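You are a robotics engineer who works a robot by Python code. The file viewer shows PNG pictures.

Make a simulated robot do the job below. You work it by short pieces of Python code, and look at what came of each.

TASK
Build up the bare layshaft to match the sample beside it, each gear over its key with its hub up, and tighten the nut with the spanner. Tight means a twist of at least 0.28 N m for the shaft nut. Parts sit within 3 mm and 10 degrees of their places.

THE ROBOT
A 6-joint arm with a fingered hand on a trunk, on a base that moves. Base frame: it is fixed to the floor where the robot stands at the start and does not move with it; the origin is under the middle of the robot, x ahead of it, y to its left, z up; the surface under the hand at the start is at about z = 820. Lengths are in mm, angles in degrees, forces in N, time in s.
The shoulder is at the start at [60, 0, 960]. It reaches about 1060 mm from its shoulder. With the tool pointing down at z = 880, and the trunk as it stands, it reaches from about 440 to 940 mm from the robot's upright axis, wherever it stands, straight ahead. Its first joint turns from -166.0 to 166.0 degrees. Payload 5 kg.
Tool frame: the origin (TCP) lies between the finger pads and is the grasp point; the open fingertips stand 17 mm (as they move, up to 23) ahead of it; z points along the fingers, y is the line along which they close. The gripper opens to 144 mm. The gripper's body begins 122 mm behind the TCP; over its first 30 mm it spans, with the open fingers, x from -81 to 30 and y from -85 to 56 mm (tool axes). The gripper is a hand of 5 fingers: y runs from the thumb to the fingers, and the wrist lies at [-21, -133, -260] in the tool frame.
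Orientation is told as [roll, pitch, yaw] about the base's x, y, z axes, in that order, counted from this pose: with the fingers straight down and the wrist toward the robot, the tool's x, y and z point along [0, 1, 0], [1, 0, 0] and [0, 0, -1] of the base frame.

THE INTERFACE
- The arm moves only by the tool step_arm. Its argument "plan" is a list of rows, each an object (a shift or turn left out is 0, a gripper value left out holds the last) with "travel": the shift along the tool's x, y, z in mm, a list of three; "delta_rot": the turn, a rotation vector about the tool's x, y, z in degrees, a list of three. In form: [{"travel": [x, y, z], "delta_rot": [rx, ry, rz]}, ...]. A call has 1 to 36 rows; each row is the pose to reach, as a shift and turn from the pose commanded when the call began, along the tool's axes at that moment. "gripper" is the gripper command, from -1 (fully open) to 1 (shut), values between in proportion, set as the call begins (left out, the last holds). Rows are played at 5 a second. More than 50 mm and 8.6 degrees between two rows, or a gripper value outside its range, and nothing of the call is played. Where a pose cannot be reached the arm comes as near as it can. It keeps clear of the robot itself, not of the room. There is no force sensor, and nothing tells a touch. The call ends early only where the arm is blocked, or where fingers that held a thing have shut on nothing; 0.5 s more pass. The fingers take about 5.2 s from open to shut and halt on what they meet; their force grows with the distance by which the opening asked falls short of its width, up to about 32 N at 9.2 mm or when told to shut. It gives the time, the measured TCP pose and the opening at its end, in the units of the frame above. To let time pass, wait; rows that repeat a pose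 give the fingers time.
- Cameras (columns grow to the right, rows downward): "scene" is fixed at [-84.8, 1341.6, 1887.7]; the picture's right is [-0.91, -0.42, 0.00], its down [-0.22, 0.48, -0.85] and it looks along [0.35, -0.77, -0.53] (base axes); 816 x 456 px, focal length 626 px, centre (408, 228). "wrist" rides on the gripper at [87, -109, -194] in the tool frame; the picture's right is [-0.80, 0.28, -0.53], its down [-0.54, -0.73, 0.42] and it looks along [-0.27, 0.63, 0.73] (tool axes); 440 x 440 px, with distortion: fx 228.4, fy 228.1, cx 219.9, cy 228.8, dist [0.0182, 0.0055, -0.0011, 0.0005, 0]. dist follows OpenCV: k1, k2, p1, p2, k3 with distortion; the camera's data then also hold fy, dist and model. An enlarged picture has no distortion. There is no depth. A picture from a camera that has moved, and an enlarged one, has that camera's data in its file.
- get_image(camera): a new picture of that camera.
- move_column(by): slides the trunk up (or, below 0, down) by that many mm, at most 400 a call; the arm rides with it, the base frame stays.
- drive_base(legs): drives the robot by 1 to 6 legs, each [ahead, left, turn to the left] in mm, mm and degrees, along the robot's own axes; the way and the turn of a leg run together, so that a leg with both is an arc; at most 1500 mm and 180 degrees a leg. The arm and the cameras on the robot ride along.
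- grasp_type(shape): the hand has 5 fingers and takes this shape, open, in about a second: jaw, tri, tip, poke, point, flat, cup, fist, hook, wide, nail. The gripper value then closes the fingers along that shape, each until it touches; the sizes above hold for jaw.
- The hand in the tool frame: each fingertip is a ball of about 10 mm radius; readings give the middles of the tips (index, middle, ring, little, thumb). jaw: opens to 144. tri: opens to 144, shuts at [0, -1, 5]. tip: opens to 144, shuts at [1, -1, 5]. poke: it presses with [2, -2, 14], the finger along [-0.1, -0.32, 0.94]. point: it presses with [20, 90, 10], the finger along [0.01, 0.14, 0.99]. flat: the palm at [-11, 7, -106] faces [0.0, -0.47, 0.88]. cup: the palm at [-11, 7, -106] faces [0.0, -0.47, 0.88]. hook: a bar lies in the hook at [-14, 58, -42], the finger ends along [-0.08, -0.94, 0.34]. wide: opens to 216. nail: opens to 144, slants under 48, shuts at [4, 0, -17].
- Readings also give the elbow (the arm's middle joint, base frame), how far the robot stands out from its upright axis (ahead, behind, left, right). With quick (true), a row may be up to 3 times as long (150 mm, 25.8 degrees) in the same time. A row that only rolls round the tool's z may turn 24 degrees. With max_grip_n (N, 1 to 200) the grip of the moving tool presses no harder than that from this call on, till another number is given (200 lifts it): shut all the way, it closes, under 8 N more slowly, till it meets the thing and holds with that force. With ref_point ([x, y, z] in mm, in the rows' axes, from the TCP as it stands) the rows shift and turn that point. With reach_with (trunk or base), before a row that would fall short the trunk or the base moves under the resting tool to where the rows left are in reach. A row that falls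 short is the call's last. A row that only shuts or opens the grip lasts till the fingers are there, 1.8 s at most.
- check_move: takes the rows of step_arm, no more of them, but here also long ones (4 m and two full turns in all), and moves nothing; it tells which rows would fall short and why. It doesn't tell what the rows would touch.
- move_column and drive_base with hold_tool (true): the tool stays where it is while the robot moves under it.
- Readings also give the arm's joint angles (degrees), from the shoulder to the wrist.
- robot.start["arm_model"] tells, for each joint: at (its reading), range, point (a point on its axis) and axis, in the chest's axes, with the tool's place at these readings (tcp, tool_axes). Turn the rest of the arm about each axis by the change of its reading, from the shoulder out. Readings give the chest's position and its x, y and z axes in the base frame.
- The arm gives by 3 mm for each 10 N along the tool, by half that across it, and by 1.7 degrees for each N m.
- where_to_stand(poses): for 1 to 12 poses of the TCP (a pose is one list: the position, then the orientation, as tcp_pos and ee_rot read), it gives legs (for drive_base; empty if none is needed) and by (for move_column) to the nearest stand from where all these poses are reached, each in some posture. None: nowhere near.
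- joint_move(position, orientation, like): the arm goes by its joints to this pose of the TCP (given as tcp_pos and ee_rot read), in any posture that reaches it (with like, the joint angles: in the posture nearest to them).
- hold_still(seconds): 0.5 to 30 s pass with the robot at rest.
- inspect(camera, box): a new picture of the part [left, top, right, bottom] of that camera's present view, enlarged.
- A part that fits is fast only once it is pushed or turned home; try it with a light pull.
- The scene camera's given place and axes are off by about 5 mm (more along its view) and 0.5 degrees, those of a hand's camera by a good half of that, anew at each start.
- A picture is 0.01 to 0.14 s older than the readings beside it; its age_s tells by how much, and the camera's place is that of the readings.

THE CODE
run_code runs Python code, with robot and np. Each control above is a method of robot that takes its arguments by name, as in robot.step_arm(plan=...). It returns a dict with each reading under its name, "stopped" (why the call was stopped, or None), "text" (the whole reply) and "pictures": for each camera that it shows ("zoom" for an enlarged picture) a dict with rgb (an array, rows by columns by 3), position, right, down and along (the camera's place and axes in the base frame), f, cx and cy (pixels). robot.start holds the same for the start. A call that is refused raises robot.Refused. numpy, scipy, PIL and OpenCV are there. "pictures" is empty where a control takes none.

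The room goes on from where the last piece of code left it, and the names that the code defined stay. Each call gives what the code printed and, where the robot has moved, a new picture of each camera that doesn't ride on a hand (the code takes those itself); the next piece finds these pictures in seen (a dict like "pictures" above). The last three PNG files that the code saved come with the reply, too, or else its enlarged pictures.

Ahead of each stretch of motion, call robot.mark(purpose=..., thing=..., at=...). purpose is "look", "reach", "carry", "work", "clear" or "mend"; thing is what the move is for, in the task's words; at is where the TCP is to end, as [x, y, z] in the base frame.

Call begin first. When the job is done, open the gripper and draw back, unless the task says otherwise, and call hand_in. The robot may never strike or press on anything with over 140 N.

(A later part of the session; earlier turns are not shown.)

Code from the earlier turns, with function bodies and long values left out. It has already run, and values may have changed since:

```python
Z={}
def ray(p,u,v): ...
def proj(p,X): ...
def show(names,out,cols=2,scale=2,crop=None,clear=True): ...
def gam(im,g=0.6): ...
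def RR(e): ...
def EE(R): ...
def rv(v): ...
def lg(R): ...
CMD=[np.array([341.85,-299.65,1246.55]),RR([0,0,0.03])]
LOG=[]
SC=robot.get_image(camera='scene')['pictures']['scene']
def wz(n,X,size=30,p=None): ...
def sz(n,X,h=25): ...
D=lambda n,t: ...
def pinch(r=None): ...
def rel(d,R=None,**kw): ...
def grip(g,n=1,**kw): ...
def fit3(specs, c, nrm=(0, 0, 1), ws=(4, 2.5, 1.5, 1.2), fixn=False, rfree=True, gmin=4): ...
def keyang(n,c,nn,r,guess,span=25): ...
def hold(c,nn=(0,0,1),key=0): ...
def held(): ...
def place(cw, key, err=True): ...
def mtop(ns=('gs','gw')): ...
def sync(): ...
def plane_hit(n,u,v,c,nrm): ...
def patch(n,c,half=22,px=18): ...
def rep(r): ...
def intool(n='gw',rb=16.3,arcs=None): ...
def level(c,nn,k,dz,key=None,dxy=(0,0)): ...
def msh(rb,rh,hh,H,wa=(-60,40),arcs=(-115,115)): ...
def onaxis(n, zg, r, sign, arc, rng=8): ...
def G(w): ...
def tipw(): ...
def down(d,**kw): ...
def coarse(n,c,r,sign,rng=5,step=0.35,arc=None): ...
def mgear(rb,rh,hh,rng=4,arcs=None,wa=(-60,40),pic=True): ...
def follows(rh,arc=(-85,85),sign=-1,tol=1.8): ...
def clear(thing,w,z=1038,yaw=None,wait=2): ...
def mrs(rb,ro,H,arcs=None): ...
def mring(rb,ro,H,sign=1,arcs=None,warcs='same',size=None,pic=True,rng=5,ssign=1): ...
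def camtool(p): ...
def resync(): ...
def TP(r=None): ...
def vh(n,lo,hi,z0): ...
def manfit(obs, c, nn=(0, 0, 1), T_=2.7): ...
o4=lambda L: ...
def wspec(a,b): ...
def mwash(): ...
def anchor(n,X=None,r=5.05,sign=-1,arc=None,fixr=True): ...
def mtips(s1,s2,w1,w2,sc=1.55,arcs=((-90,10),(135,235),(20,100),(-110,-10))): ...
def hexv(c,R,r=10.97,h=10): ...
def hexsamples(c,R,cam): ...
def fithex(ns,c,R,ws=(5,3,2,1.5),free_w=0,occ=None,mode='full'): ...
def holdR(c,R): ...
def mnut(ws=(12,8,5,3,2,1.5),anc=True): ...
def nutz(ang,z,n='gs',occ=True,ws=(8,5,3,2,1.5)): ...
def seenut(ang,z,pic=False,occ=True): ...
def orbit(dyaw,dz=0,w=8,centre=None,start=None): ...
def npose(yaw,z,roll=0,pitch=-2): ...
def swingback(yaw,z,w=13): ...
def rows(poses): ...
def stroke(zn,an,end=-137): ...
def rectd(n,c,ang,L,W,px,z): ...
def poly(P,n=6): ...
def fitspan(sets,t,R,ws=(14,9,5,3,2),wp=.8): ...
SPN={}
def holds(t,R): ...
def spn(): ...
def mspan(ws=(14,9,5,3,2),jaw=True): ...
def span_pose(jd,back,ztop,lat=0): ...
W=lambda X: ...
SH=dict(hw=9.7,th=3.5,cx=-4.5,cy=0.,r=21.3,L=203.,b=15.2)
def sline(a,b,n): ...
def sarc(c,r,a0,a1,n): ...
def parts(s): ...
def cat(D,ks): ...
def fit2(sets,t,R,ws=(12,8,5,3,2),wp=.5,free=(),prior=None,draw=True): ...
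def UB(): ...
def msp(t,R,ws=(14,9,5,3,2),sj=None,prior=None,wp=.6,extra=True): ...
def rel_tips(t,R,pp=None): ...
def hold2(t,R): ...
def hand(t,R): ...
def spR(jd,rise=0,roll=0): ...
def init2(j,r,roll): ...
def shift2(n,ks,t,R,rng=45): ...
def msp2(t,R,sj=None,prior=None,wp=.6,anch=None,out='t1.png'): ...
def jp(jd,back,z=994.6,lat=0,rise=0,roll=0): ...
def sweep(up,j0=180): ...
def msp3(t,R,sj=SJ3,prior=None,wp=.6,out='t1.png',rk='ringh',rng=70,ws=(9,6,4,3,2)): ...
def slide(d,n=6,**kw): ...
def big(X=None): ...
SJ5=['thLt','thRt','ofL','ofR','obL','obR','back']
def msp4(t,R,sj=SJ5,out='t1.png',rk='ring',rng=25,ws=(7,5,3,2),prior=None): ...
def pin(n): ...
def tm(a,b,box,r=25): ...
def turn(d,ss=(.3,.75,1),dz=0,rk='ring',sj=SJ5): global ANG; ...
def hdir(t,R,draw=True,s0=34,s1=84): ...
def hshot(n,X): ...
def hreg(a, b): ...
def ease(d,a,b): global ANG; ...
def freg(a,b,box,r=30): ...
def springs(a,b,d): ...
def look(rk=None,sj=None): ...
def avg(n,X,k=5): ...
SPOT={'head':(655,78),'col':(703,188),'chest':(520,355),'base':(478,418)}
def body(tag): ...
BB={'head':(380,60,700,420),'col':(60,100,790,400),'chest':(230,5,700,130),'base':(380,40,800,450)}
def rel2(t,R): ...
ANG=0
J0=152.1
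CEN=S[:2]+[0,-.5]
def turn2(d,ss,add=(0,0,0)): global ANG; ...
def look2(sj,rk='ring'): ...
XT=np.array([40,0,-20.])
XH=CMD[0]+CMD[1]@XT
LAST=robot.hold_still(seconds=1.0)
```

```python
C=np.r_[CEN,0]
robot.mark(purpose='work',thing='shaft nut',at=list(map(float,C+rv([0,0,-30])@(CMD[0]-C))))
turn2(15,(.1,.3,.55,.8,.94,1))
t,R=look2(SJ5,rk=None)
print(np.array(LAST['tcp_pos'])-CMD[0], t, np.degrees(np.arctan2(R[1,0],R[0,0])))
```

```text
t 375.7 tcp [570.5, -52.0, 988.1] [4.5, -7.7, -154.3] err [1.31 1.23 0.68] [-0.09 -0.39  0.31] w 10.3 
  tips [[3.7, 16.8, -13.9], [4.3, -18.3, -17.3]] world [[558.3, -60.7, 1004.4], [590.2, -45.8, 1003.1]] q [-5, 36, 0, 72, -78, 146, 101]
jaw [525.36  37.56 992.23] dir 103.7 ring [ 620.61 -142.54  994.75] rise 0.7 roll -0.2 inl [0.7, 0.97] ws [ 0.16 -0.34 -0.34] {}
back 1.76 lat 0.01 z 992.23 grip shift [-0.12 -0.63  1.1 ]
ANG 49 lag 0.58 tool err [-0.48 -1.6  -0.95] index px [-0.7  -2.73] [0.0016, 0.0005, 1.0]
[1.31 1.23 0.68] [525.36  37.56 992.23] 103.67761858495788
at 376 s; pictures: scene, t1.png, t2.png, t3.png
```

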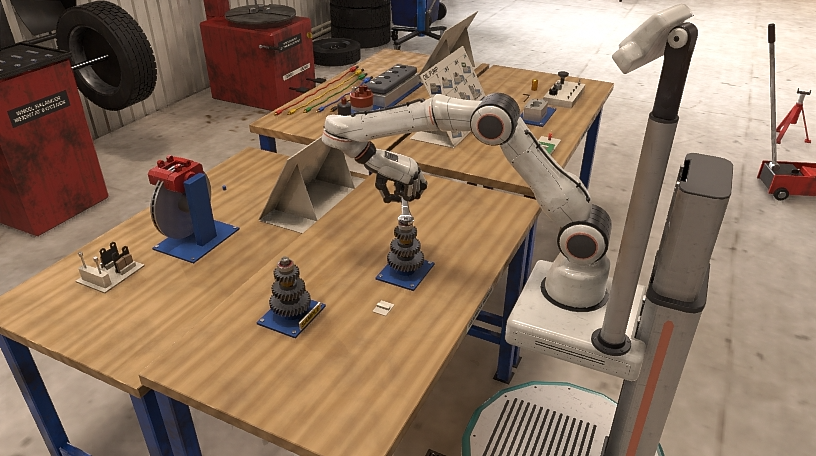

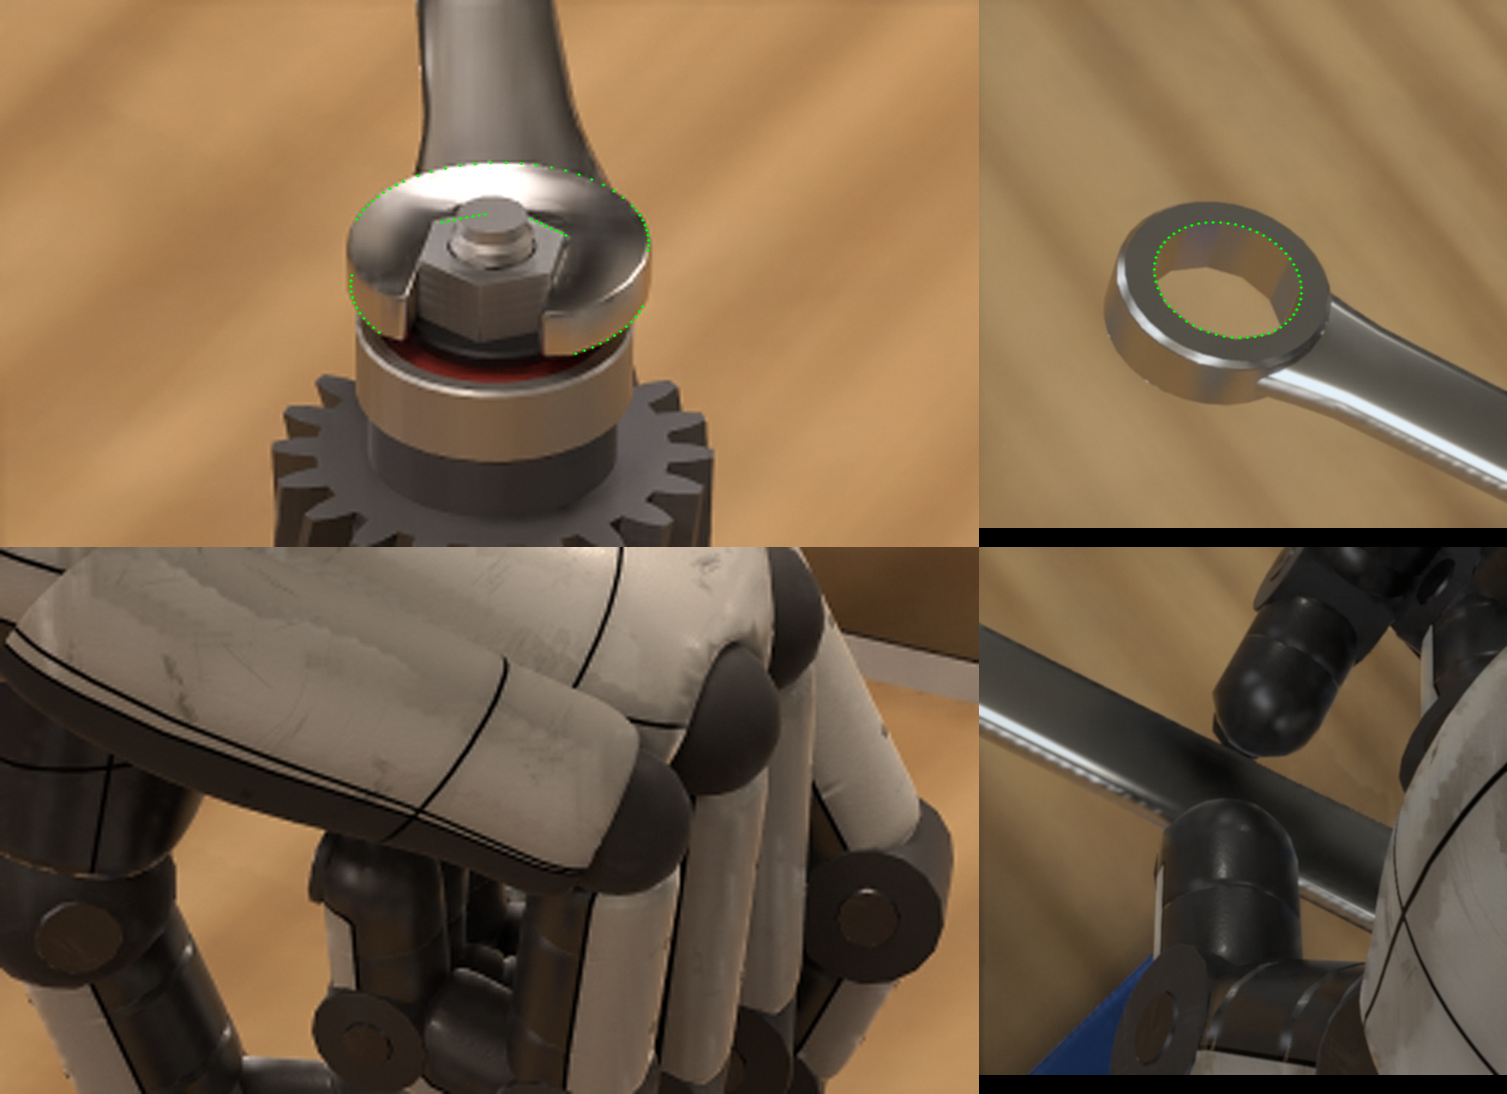

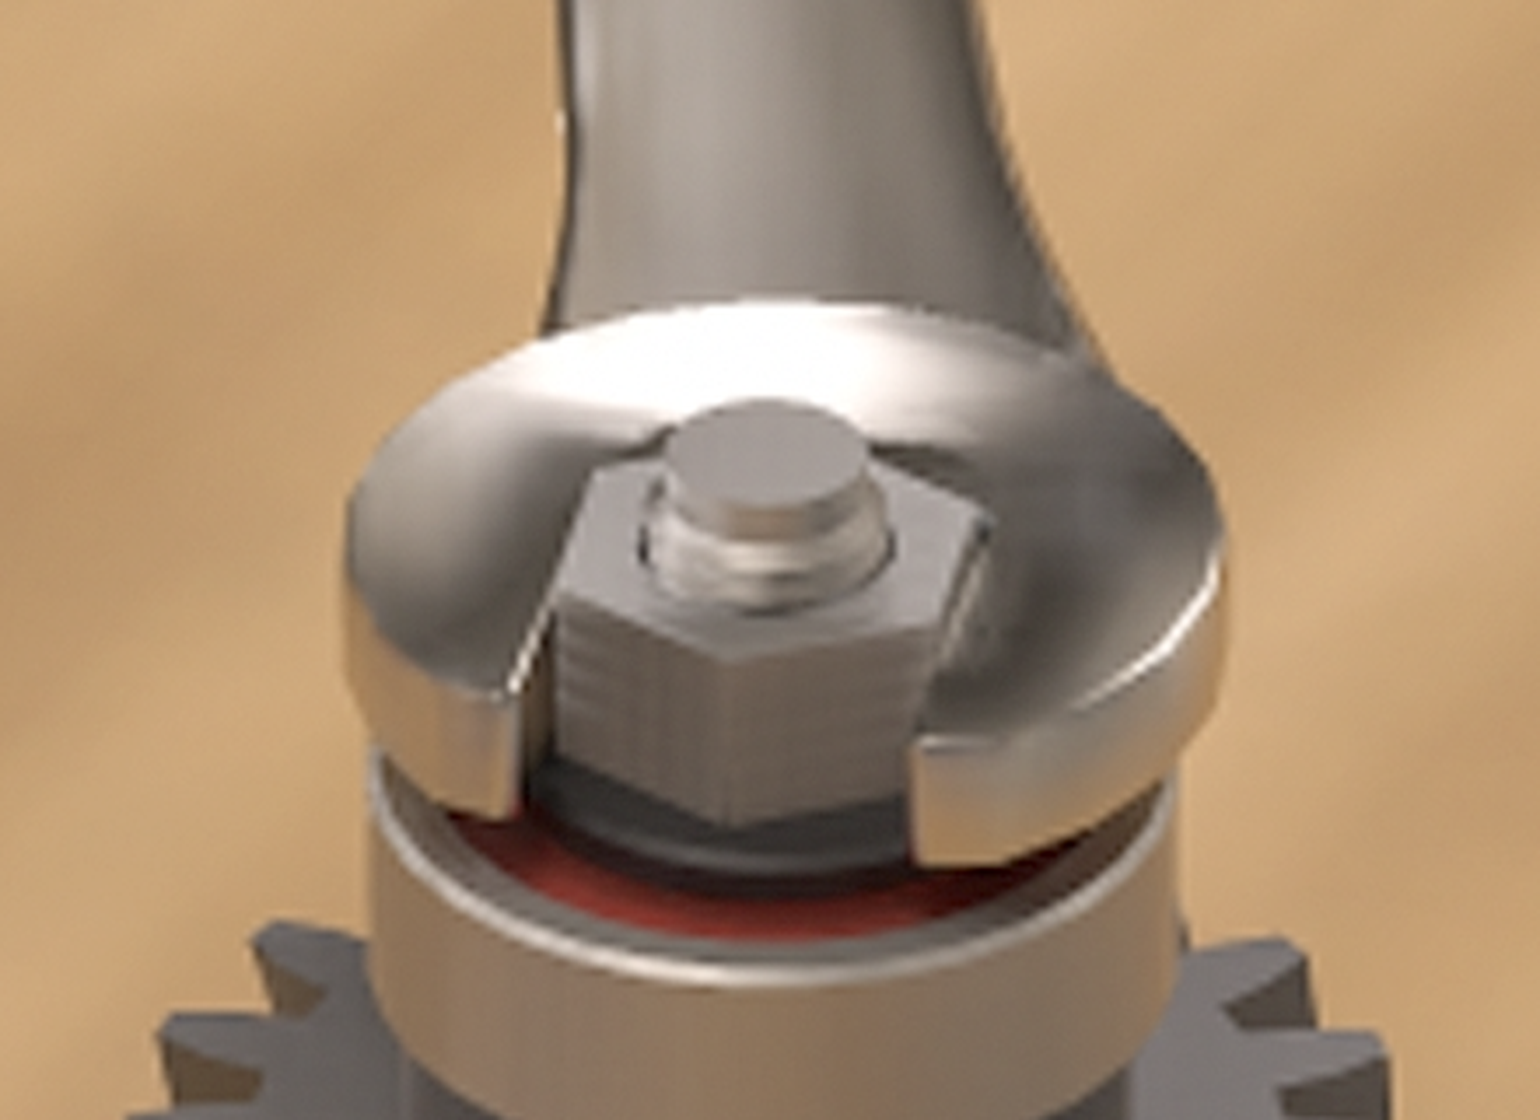

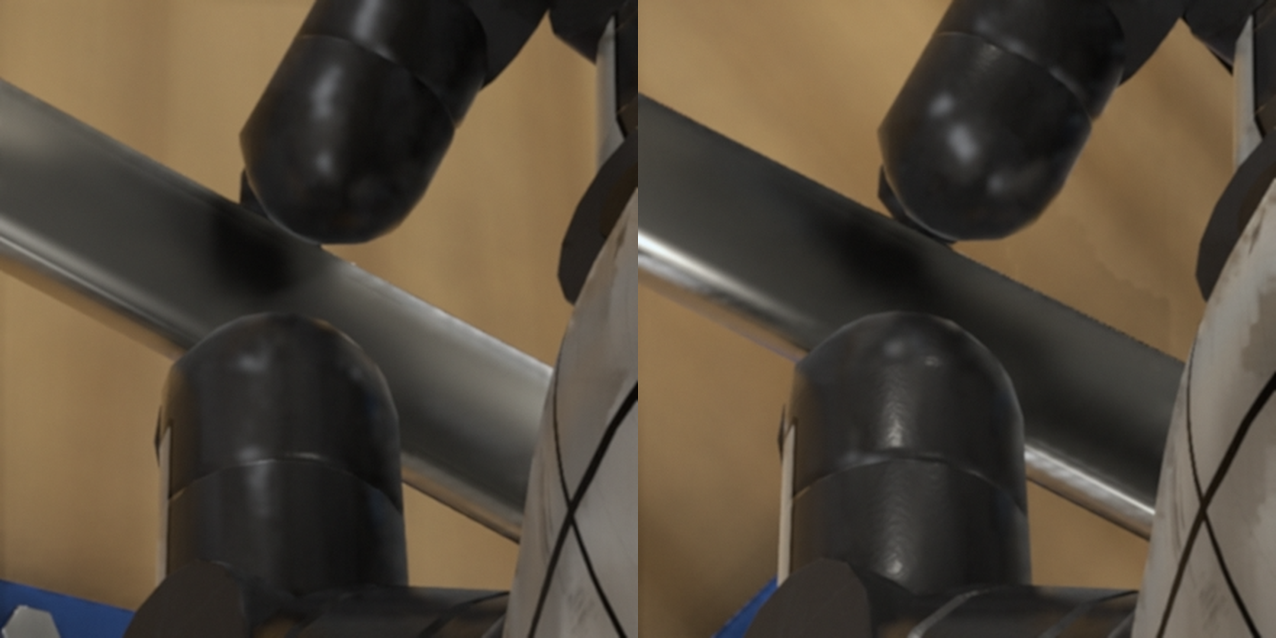

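```python
for p,R_,r in LOG[-24:]:
    e=(np.array(r['tcp_pos'])-p)@R_
    print(round(r['time'],1) if 'time' in r else '',EE(R_).round(1),p.round(1),e.round(2),lg(R_.T@RR(r['ee_rot'])).round(2),r['chest axes'][2],r.get('opening',r.get('gripper_width')))
print(LAST.keys())
g=t+R@UB()*102
wz('w1',g,22);sz('s1',g,14.5)
for n in('w1','s1'):Z[n]['rgb']=gam(Z[n]['rgb'],.55)
show(['w1','s1'],'t1.png',2,1.5)
print('grip pt in tool',(g-np.array(LAST['tcp_pos']))@CMD[1], (g-CMD[0])@CMD[1], SPN['t']+SPN['R']@UB()*102)
```

```text
[   2.9   -6.5 -133.8] [607.7 -66.1 990.3] [ 1.41 -1.79  0.26] [-0.12  0.14 -0.33] [0.0015, 0.0005, 1.0] None
 [   1.7   -7.6 -137.8] [601.7 -54.1 987.9] [ 2.13 -0.89 -0.88] [ 0.16  0.07 -0.26] [0.0015, 0.0005, 1.0] None
 [   1.7   -7.6 -137.8] [597.9 -53.3 988.2] [ 1.12 -2.49  0.19] [ 0.16 -0.02 -0.36] [0.0015, 0.0005, 1.0] None
 [   1.7   -7.6 -137.8] [596.2 -50.3 988.2] [ 1.64 -1.23  1.18] [ 0.16  0.07 -0.26] [0.0015, 0.0004, 1.0] None
 [   1.7   -7.6 -137.8] [591.2 -41.6 988.2] [ 2.14 -1.75  1.63] [ 0.16  0.07 -0.26] [0.0014, 0.0005, 1.0] None
 [   1.6   -5.6 -137.8] [588.9 -37.2 987.7] [1.97 0.31 0.3 ] [ 0.07  0.31 -0.48] [0.0013, 0.0004, 1.0] None
 [   1.6   -5.6 -143.8] [580.5 -43.7 988.1] [ 0.95 -2.55 -0.21] [ 0.15 -0.13 -0.08] [0.0014, 0.0005, 1.0] None
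 [   1.6   -5.6 -155.8] [561.8 -53.7 988.1] [ 0.26 -1.44  0.48] [ 0.16 -0.22 -0.18] [0.0014, 0.0004, 1.0] None
 [   1.6   -5.6 -173.8] [530.9 -61.  988.1] [ 1.15 -2.5  -0.5 ] [ 0.16  0.08 -0.18] [0.0013, 0.0002, 1.0] None
 [  1.6  -5.6 166.2] [495.9 -57.6 988.1] [-0.17 -2.89  0.33] [-0.24 -0.11 -0.29] [0.0012, 0.0002, 1.0] None
 [  1.6  -5.6 167.7] [498.5 -58.3 988.1] [-0.13 -1.66  1.05] [ 0.06  0.08 -0.19] [0.0012, 0.0001, 1.0] None
 [  1.6  -5.6 166.7] [496.8 -57.8 988.1] [-1.11 -1.57  1.24] [-0.04  0.09 -0.29] [0.0011, 0.0, 1.0] None
 [  1.6  -5.6 151.2] [471.6 -47.2 988.1] [-0.14 -2.13 -1.2 ] [-0.15 -0.03 -0.09] [0.0011, 0.0001, 1.0] None
 [  1.6  -5.6 135.2] [449.5 -29.5 988.1] [-1.03 -1.59  0.63] [-0.15  0.25  0.11] [0.001, 0.0002, 1.0] None
 [  1.6  -5.6 137.8] [452.7 -32.8 988.1] [-0.41  0.2  -0.38] [-0.25 -0.14  0.01] [0.001, 0.0002, 1.0] None
 [  1.6  -5.6 137.8] [429.4 -48.3 988.1] [-0.11 -1.31  1.49] [-0.25 -0.25  0.11] [0.0009, 0.0001, 1.0] None
 [   3.1   -6.8 -103. ] [646.5   1.1 988.7] [-0.89 -1.07  0.56] [-0.1  -0.2  -0.02] [0.0014, 0.0007, 1.0] None
 [   3.1   -6.8 -103. ] [641.7   5.3 988.7] [-0.04 -2.01 -0.31] [-0.1  -0.2  -0.02] [0.0014, 0.0008, 1.0] None
 [   3.1   -6.8 -103. ] [640.9   7.7 987.5] [-0.75 -0.45 -0.46] [ 0.01 -0.08 -0.22] [0.0014, 0.0007, 1.0] None
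 [   3.1   -6.8 -103. ] [638.9   9.2 987.2] [1.19 0.6  0.27] [ 0.01 -0.06 -0.31] [0.0014, 0.0006, 1.0] None
 [   4.2   -8.  -105.6] [624.1  11.4 988.4] [-0.44 -0.54 -0.9 ] [ 0.23 -0.21 -0.25] [0.0013, 0.0007, 1.0] None
 [   4.2   -8.  -122.6] [611.2 -15.8 987.4] [-0.28 -0.57 -0.49] [ 0.33  0.   -0.35] [0.0014, 0.0006, 1.0] None
 [   4.2   -8.  -139.6] [591.5 -38.6 987.4] [ 0.22 -0.71 -0.37] [ 0.21 -0.04 -0.06] [0.0014, 0.0006, 1.0] None
 [   4.2   -8.  -154.6] [569.2 -53.2 987.4] [-0.48 -1.6  -0.95] [ 0.33  0.29 -0.25] [0.0016, 0.0005, 1.0] None
dict_keys(['stopped', 'text', 'clock', 'tcp_pos', 'ee_rot', 'grip_width', 'shape', 'fingertips', 'joint angles', 'elbow', "joints allow a turn about the tool's z of", 'trunk travel left (down, up)', 'robot x, y, heading', 'stands out', 'chest position', 'chest axes', 'pictures'])
grip pt in tool [ 2.05 -1.27 -5.49] [ 1.57 -2.86 -6.44] [ 1.69 -2.23 -7.54]
at 376 s; pictures: t1.png
```

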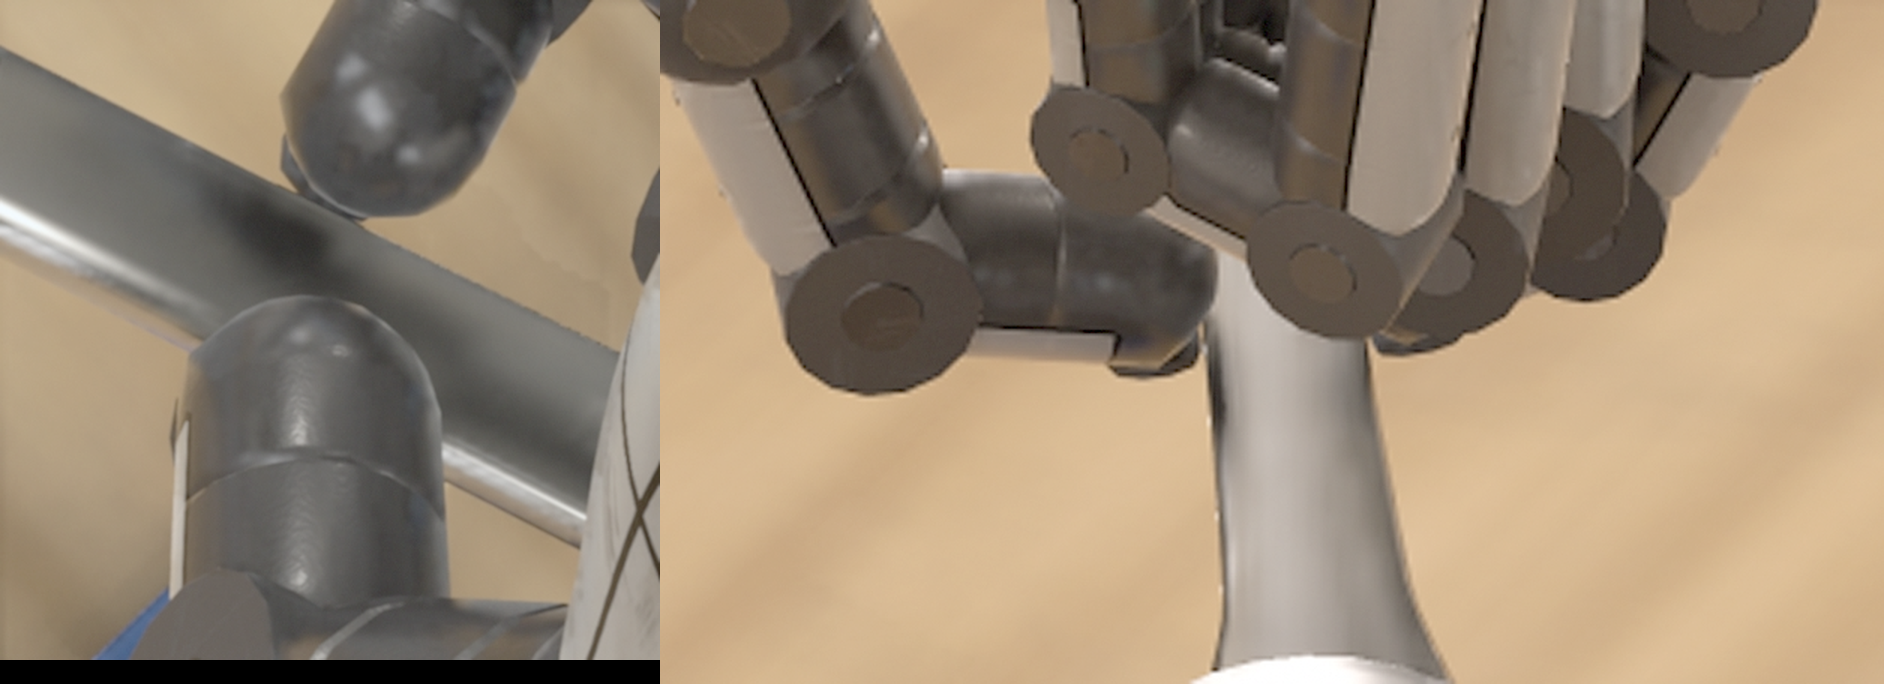

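```python
print(SPOT)
XH=np.array(tipw()[-1]) if False else np.array([590.2,-45.8,1003.1])+CMD[1]@np.array([0,-22,-3.])
hshot('h0',XH);body('0');pin('p0')
n0=seenut(104,998.1)
pA,RA=CMD[0].copy(),CMD[1].copy();LA=LAST
turn2(-2.6,(.3,.8,1),add=(0,0,-.6))
hshot('h1',XH);body('1');pin('p1')
print(LA['chest axes'][2],LAST['chest axes'][2],LA['chest position'],LAST['chest position'],n0)
for k_ in SPOT:
    h,w=Z[k_+'0']['rgb'].shape[:2];print(k_,w,h,Z[k_+'0']['f'])
show(['h0','h1','p0','p1'],'t1.png',2,1)
show([k_+'0' for k_ in SPOT],'t2.png',2,1)
XH1=CMD[0]+CMD[1]@RA.T@(XH-pA)
print('cmd px',proj(Z['h0'],XH),proj(Z['h0'],XH1)-proj(Z['h0'],XH),'mm',XH1-XH)
```

```text
{'head': (672, 30), 'col': (703, 188), 'chest': (520, 355), 'base': (478, 418)}
nut top [524.95  39.27 998.1 ] lean [-0.  0.] vertex 104.3 inl [0.49] wshift [0. 0. 0.]
t 376.5 tcp [572.9, -51.9, 986.2] [4.5, -8.3, -151.7] err [-0.42 -0.78 -0.62] [-0.36  0.14  0.31] w 10.2 
  tips [[3.7, 16.8, -13.9], [4.3, -18.3, -17.3]] world [[561.3, -61.1, 1002.6], [592.5, -44.7, 1001.0]] q [-6, 37, 0, 72, -79, 146, 100]
[0.0016, 0.0005, 1.0] [0.0014, 0.0005, 1.0] [1.9, -0.6, 1058.5] [1.6, -0.7, 1058.5] (np.float64(998.100488489066), np.float64(104.26580589046394))
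head 816 456 7517.1
col 816 456 7517.1
chest 816 456 7517.1
base 816 456 7517.1
cmd px [407.69 227.38] [-26.15   8.83] mm [ 3.31  3.94 -0.6 ]
at 377 s; pictures: scene, t1.png, t2.png
```

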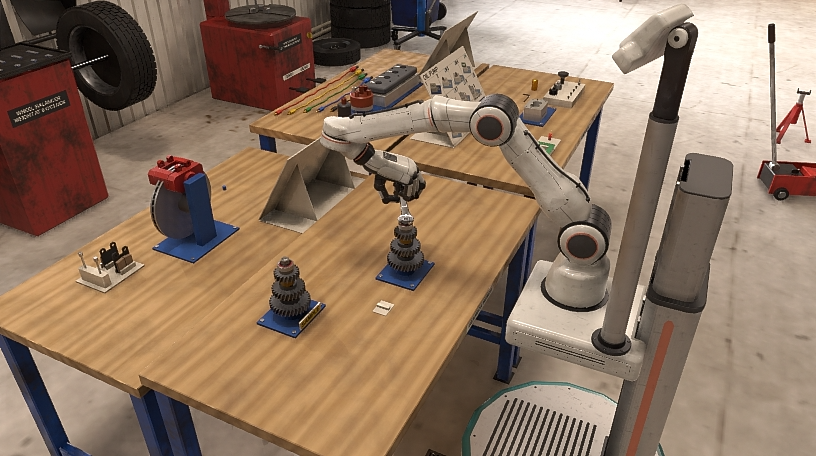

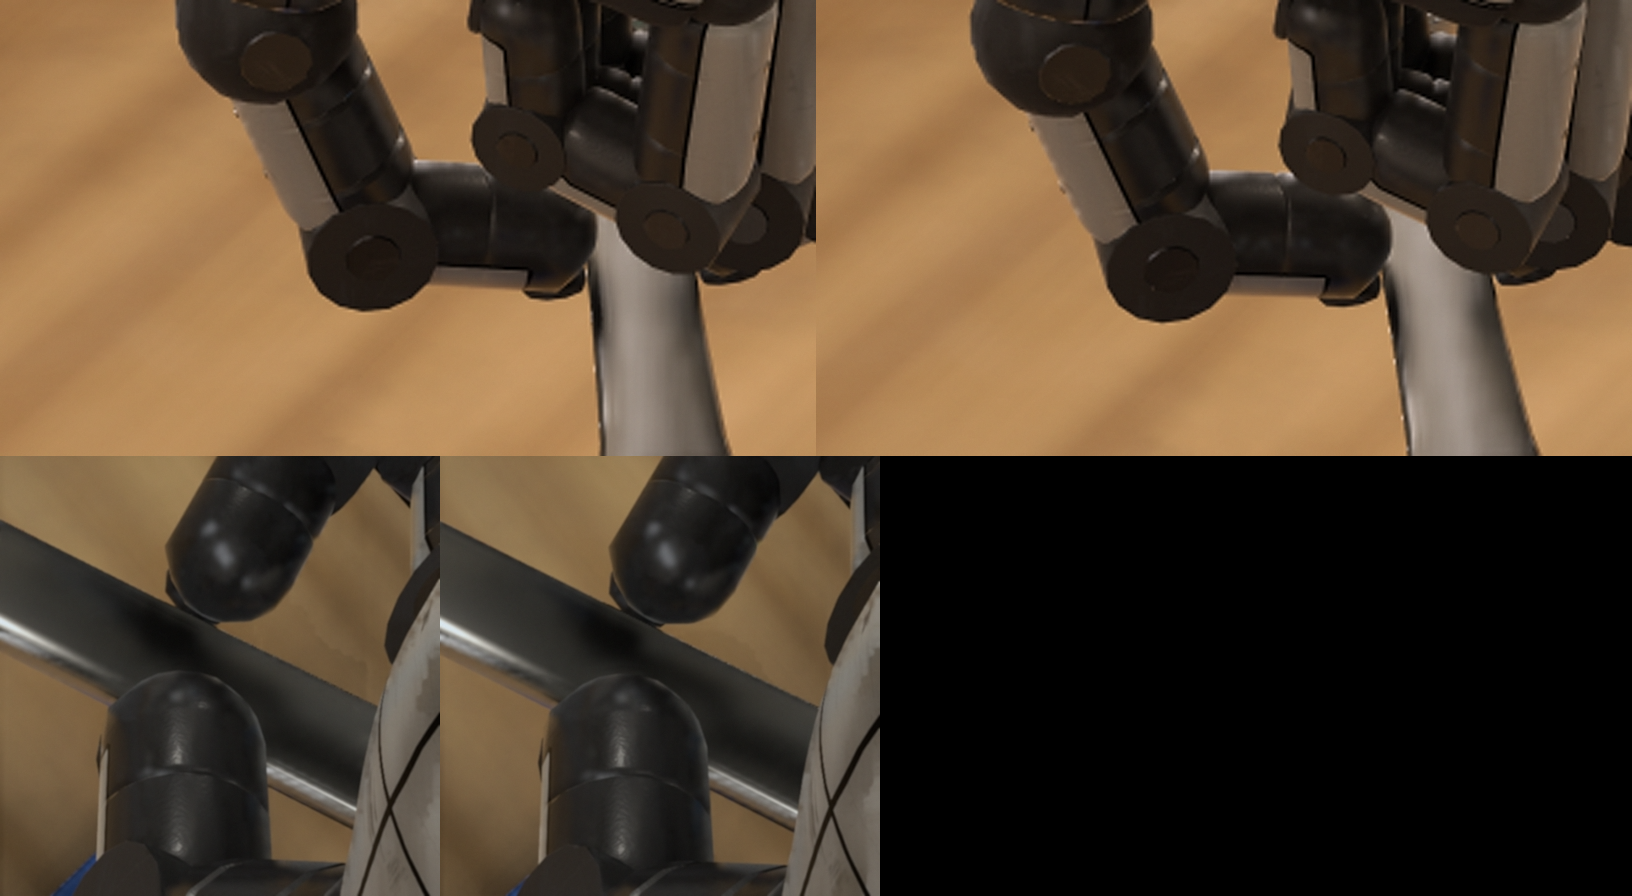

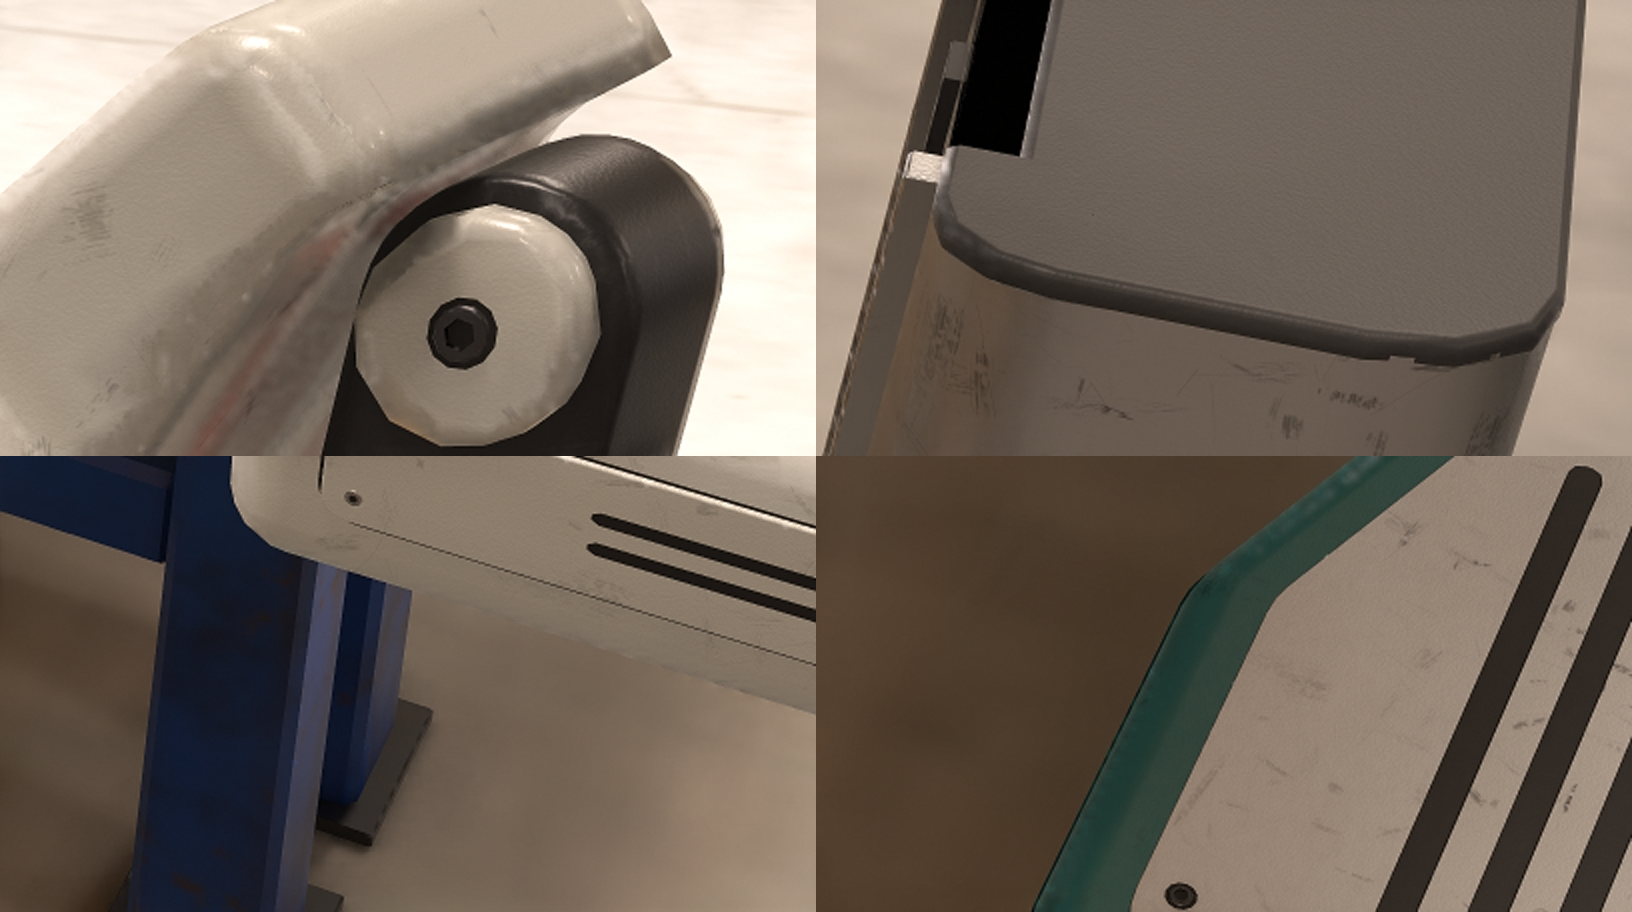

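```python
print('head',freg('head0','head1',(350,130,730,440)),'col',freg('col0','col1',(90,30,750,400)),'chest',freg('chest0','chest1',(320,10,800,120)),'base',freg('base0','base1',(340,20,800,440)))
print('thumb joint',freg('h0','h1',(300,200,445,315),40),'thumb tip',freg('h0','h1',(480,200,590,305),40),'thumb base',freg('h0','h1',(175,10,360,110),40),'little',freg('h0','h1',(465,100,570,165),40),'ring',freg('h0','h1',(615,180,730,275),40))
def bk(n,uv,X):
    o,d=ray(Z[n],*uv);return o+d*((X-o)@d)
for nm,uv,X in(('thumb joint',(373,256),XH),('thumb base',(275,60),XH+[0,0,40]),('little',(517,150),pA+RA@np.array([-70,10,-40.])),('ring',(665,228),pA+RA@np.array([-50,25,-15.]))):
    X=bk('h0',uv,X);X1=CMD[0]+CMD[1]@RA.T@(X-pA);print(nm,(X-pA)@RA,proj(Z['h0'],X1)-proj(Z['h0'],X))
print('px per mm along tool y',proj(Z['h0'],XH+RA[:,1])-proj(Z['h0'],XH))
print('index',tm('p0','p1',(170,60,300,165)),'thumb',tm('p0','p1',(100,290,270,400)))
t,R=look2(SJ5,rk=None)
print(seenut(104,998.1))
```

```text
head [2.19 0.16] col [1.64 0.33] chest [ 0.9  -0.03] base [ 0.48 -0.11]
thumb joint [-18.59  11.14] thumb tip [-20.43   6.9 ] thumb base [-20.55  13.26] little [-8.85  5.12] ring [-5.75  0.57]
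thumb joint [  0.72 -48.57 -18.14] [-25.5    9.63]
thumb base [  3.48 -59.59 -60.47] [-25.86  11.63]
little [-51.8  -14.5  -71.36] [-11.76   6.3 ]
ring [-34.65   7.16 -40.07] [-16.67   2.99]
px per mm along tool y [ 5.48 -0.68]
index [3.7  1.75] thumb [1.91 2.83]
jaw [525.64  37.12 992.18] dir 106.2 ring [ 628.79 -138.59  992.63] rise 0.1 roll -1.9 inl [0.79, 1.0] ws [-0.14  0.21 -0.54] {}
back 2.26 lat -0.07 z 992.18 grip shift [ 0.36 -0.58  1.64]
ANG 46.4 lag 0.52 tool err [0.43 0.64 0.75] index px [ 3.84 -1.07] [0.0014, 0.0005, 1.0]
nut top [524.95  39.27 998.1 ] lean [-0.  0.] vertex 104.5 inl [0.53] wshift [0. 0. 0.]
(np.float64(998.1043741766497), np.float64(104.50143515180248))
at 377 s; pictures: t1.png, t2.png, t3.png
```

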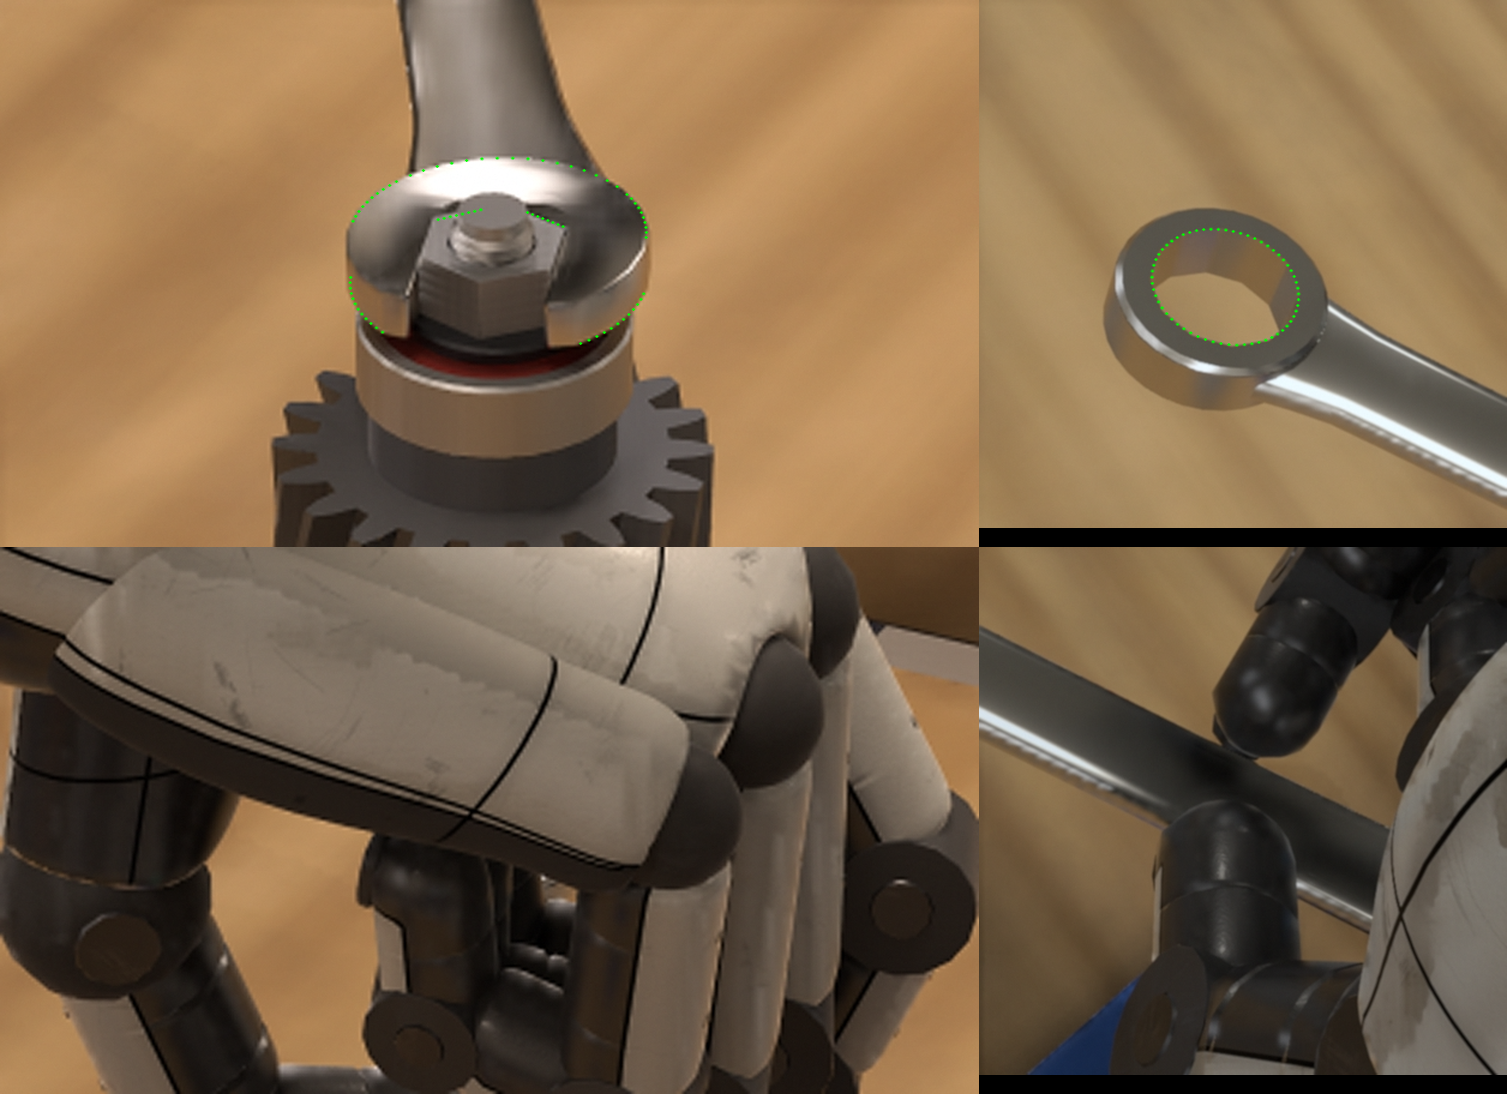

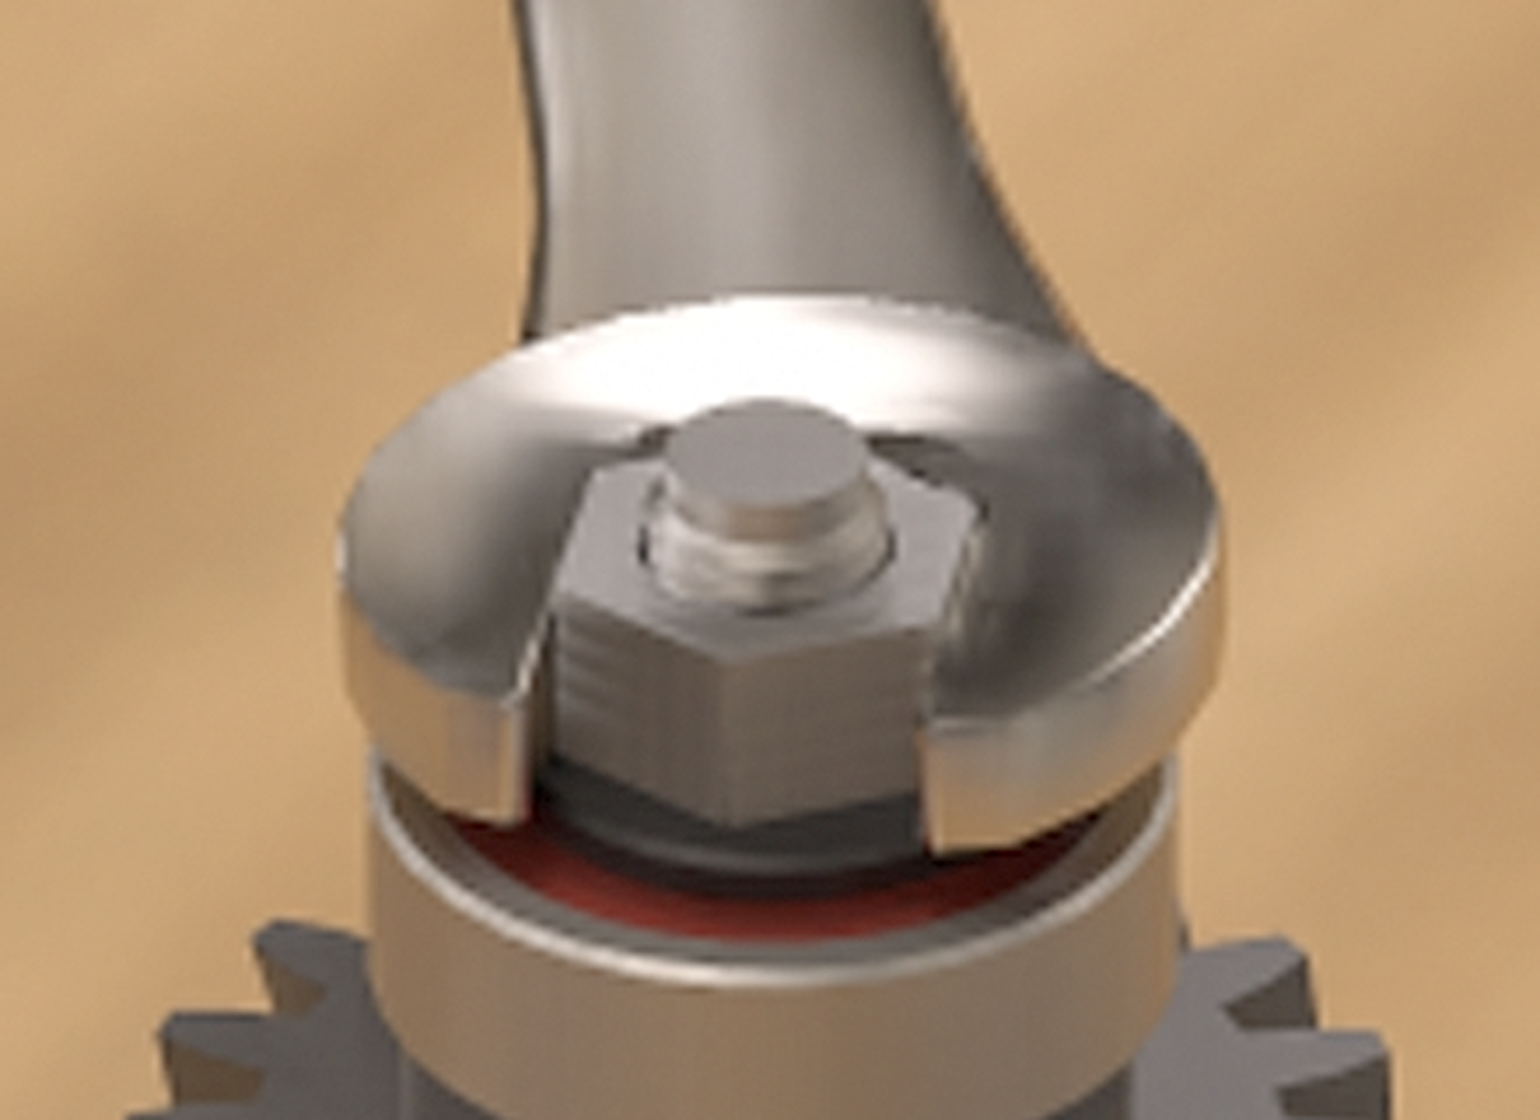

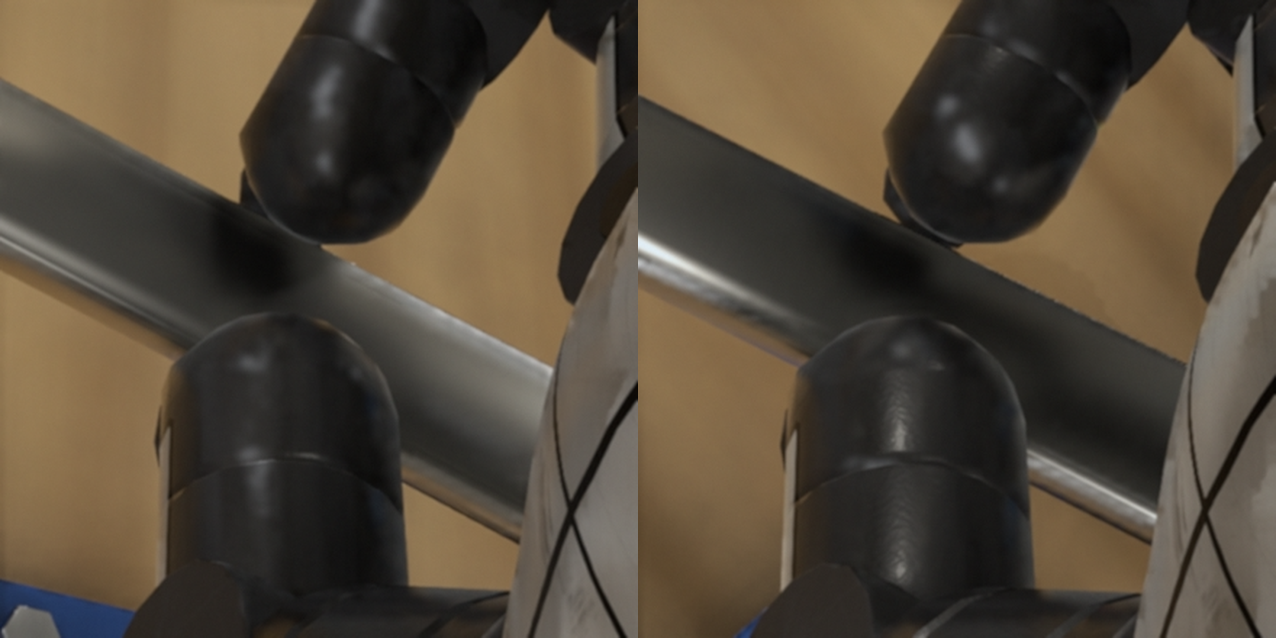

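```python
A=[];b=[];bp=[]
for p,R_,r in LOG:
    if r['chest position'][2]<1040: continue
    el=np.array(r['elbow']);wr=p+R_@np.array([-21,-133,-260.]);hc=p+R_@np.array([-20,-40,-130.])
    M=9.81*(6.2*el+3.6*wr+1.3*hc)/1000
    for k in(0,1):
        A.append([M[k],k==0,k==1]);b.append(r['chest axes'][2][k]);bp.append(r['chest position'][k])
A=np.array(A,float);b=np.array(b);bp=np.array(bp)
for k in(0,1):
    a=A[k::2][:,[0,1+k]]
    c=np.linalg.lstsq(a,b[k::2],rcond=None)[0];c2=np.linalg.lstsq(a,bp[k::2],rcond=None)[0]
    print(k,len(a),'rad/Nm %.3g'%c[0],'res %.2g'%np.std(a@c-b[k::2]),'mm/Nm %.3g'%c2[0],np.ptp(a[:,0]))
for nm,X in(('head',[-120,130,1600]),('col',[-220,0,1270]),('chest',[130,130,940]),('base',[300,100,280])):
    X=np.array(X,float);print(nm,proj(SC,X),(X-SC['position'])@SC['along'])
print([ (round(r['clock'],1),r['chest position'],r['robot x, y, heading']) for p,R_,r in LOG[-18:]])
```

```text
0 25 rad/Nm 4.31e-05 res 7.8e-05 mm/Nm 0.0422 13.55407601037978
1 25 rad/Nm 3.38e-05 res 7.2e-05 mm/Nm 0.0381 19.08793948010706
head [724.93  28.46] 1068.1138946439671
col [735.97 179.17] 1309.0445369405982
chest [537.53 293.99] 1511.6281308940438
base [462.6  440.86] 1949.5564956019384
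[(342.2, [1.7, -0.8, 1058.5], [2.6, 2.2, 0.3]), (343.4, [1.5, -1.0, 1058.5], [2.6, 2.2, 0.3]), (345.1, [1.5, -1.0, 1058.5], [2.6, 2.2, 0.3]), (346.5, [1.4, -1.1, 1058.5], [2.6, 2.2, 0.3]), (347.6, [1.4, -1.2, 1058.5], [2.6, 2.2, 0.3]), (349.1, [1.3, -1.1, 1058.5], [2.6, 2.2, 0.3]), (350.5, [1.3, -1.0, 1058.5], [2.6, 2.2, 0.3]), (353.1, [1.3, -1.0, 1058.5], [2.6, 2.2, 0.3]), (356.9, [1.2, -1.1, 1058.5], [2.6, 2.2, 0.3]), (363.8, [1.7, -0.4, 1058.5], [2.6, 2.2, 0.3]), (365.7, [1.7, -0.4, 1058.5], [2.6, 2.2, 0.3]), (366.8, [1.7, -0.4, 1058.5], [2.6, 2.2, 0.3]), (367.8, [1.7, -0.5, 1058.5], [2.6, 2.2, 0.3]), (370.2, [1.6, -0.4, 1058.5], [2.6, 2.2, 0.3]), (371.9, [1.7, -0.5, 1058.5], [2.6, 2.2, 0.3]), (373.3, [1.7, -0.6, 1058.5], [2.6, 2.2, 0.3]), (375.7, [1.9, -0.6, 1058.5], [2.6, 2.2, 0.3]), (376.5, [1.6, -0.7, 1058.5], [2.6, 2.2, 0.3])]
at 377 s; pictures: none, as the robot has not moved
```

```python
L_=[(p,R_,r) for p,R_,r in LOG if r['chest position'][2]>1040]
for i,(p,R_,r) in enumerate(L_):
    M=np.array([A[2*i,0],A[2*i+1,0]]);print(round(r['clock'],1),round(EE(R_)[2]),M.round(1),(np.array(r['chest position'][:2])-.04*M).round(2),((np.array(r['chest axes'][2][:2])-3.9e-5*M)*1e4).round(1))
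for a0,z0 in((101,998.4),(107,997.9),(105,998.2)): seenut(a0,z0)
show(['gs'],'t1.png',1,2)
```

```text
330.1 -134 [50.5  4.3] [-0.32 -0.87] [-4.7  3.3]
332.1 -138 [51.7  4.6] [-0.27 -0.78] [-5.2  3.2]
335.4 -138 [51.1  4.7] [-0.25 -0.89] [-4.9  3.2]
336.5 -138 [50.9  5. ] [-0.24 -1.  ] [-4.9  2.1]
338.5 -138 [50.5  5.6] [-0.32 -0.92] [-5.7  2.8]
339.8 -138 [49.5  5.3] [-0.38 -1.01] [-6.3  1.9]
341.0 -144 [49.9  4.1] [-0.3  -0.87] [-5.5  3.4]
342.2 -156 [50.  2.] [-0.3  -0.88] [-5.5  3.2]
343.4 -174 [48.8 -1.3] [-0.45 -0.95] [-6.   2.5]
345.1 166 [46.4 -4.4] [-0.36 -0.82] [-6.1  3.7]
346.5 168 [46.7 -4.1] [-0.47 -0.94] [-6.2  2.6]
347.6 167 [46.4 -4.2] [-0.45 -1.03] [-7.1  1.6]
349.1 151 [43.5 -5.8] [-0.44 -0.87] [-6.   3.3]
350.5 135 [39.6 -6.8] [-0.28 -0.73] [-5.4  4.7]
353.1 138 [40.3 -6.9] [-0.31 -0.72] [-5.7  4.7]
356.9 138 [38.1 -7.9] [-0.32 -0.79] [-5.9  4.1]
363.8 -103 [47.2 10.3] [-0.19 -0.81] [-4.4  3. ]
365.7 -103 [46.9 10.5] [-0.18 -0.82] [-4.3  3.9]
366.8 -103 [46.8 10.7] [-0.17 -0.83] [-4.2  2.8]
367.8 -103 [46.5 10.9] [-0.16 -0.94] [-4.1  1.7]
370.2 -106 [45.5 11.2] [-0.22 -0.85] [-4.7  2.6]
371.9 -123 [48.1  8.9] [-0.23 -0.86] [-4.8  2.5]
373.3 -140 [50.4  6.3] [-0.32 -0.85] [-5.7  3.6]
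375.7 -155 [50.9  3.3] [-0.13 -0.73] [-3.8  3.7]
376.5 -152 [51.   3.7] [-0.44 -0.85] [-5.9  3.5]
nut top [524.95  39.27 998.1 ] lean [-0.  0.] vertex 104.6 inl [0.54] wshift [0. 0. 0.]
nut top [524.95  39.27 998.12] lean [-0.  0.] vertex 104.3 inl [0.49] wshift [0. 0. 0.]
nut top [524.95  39.27 998.11] lean [-0.  0.] vertex 104.4 inl [0.53] wshift [0. 0. 0.]
at 377 s; pictures: t1.png
```

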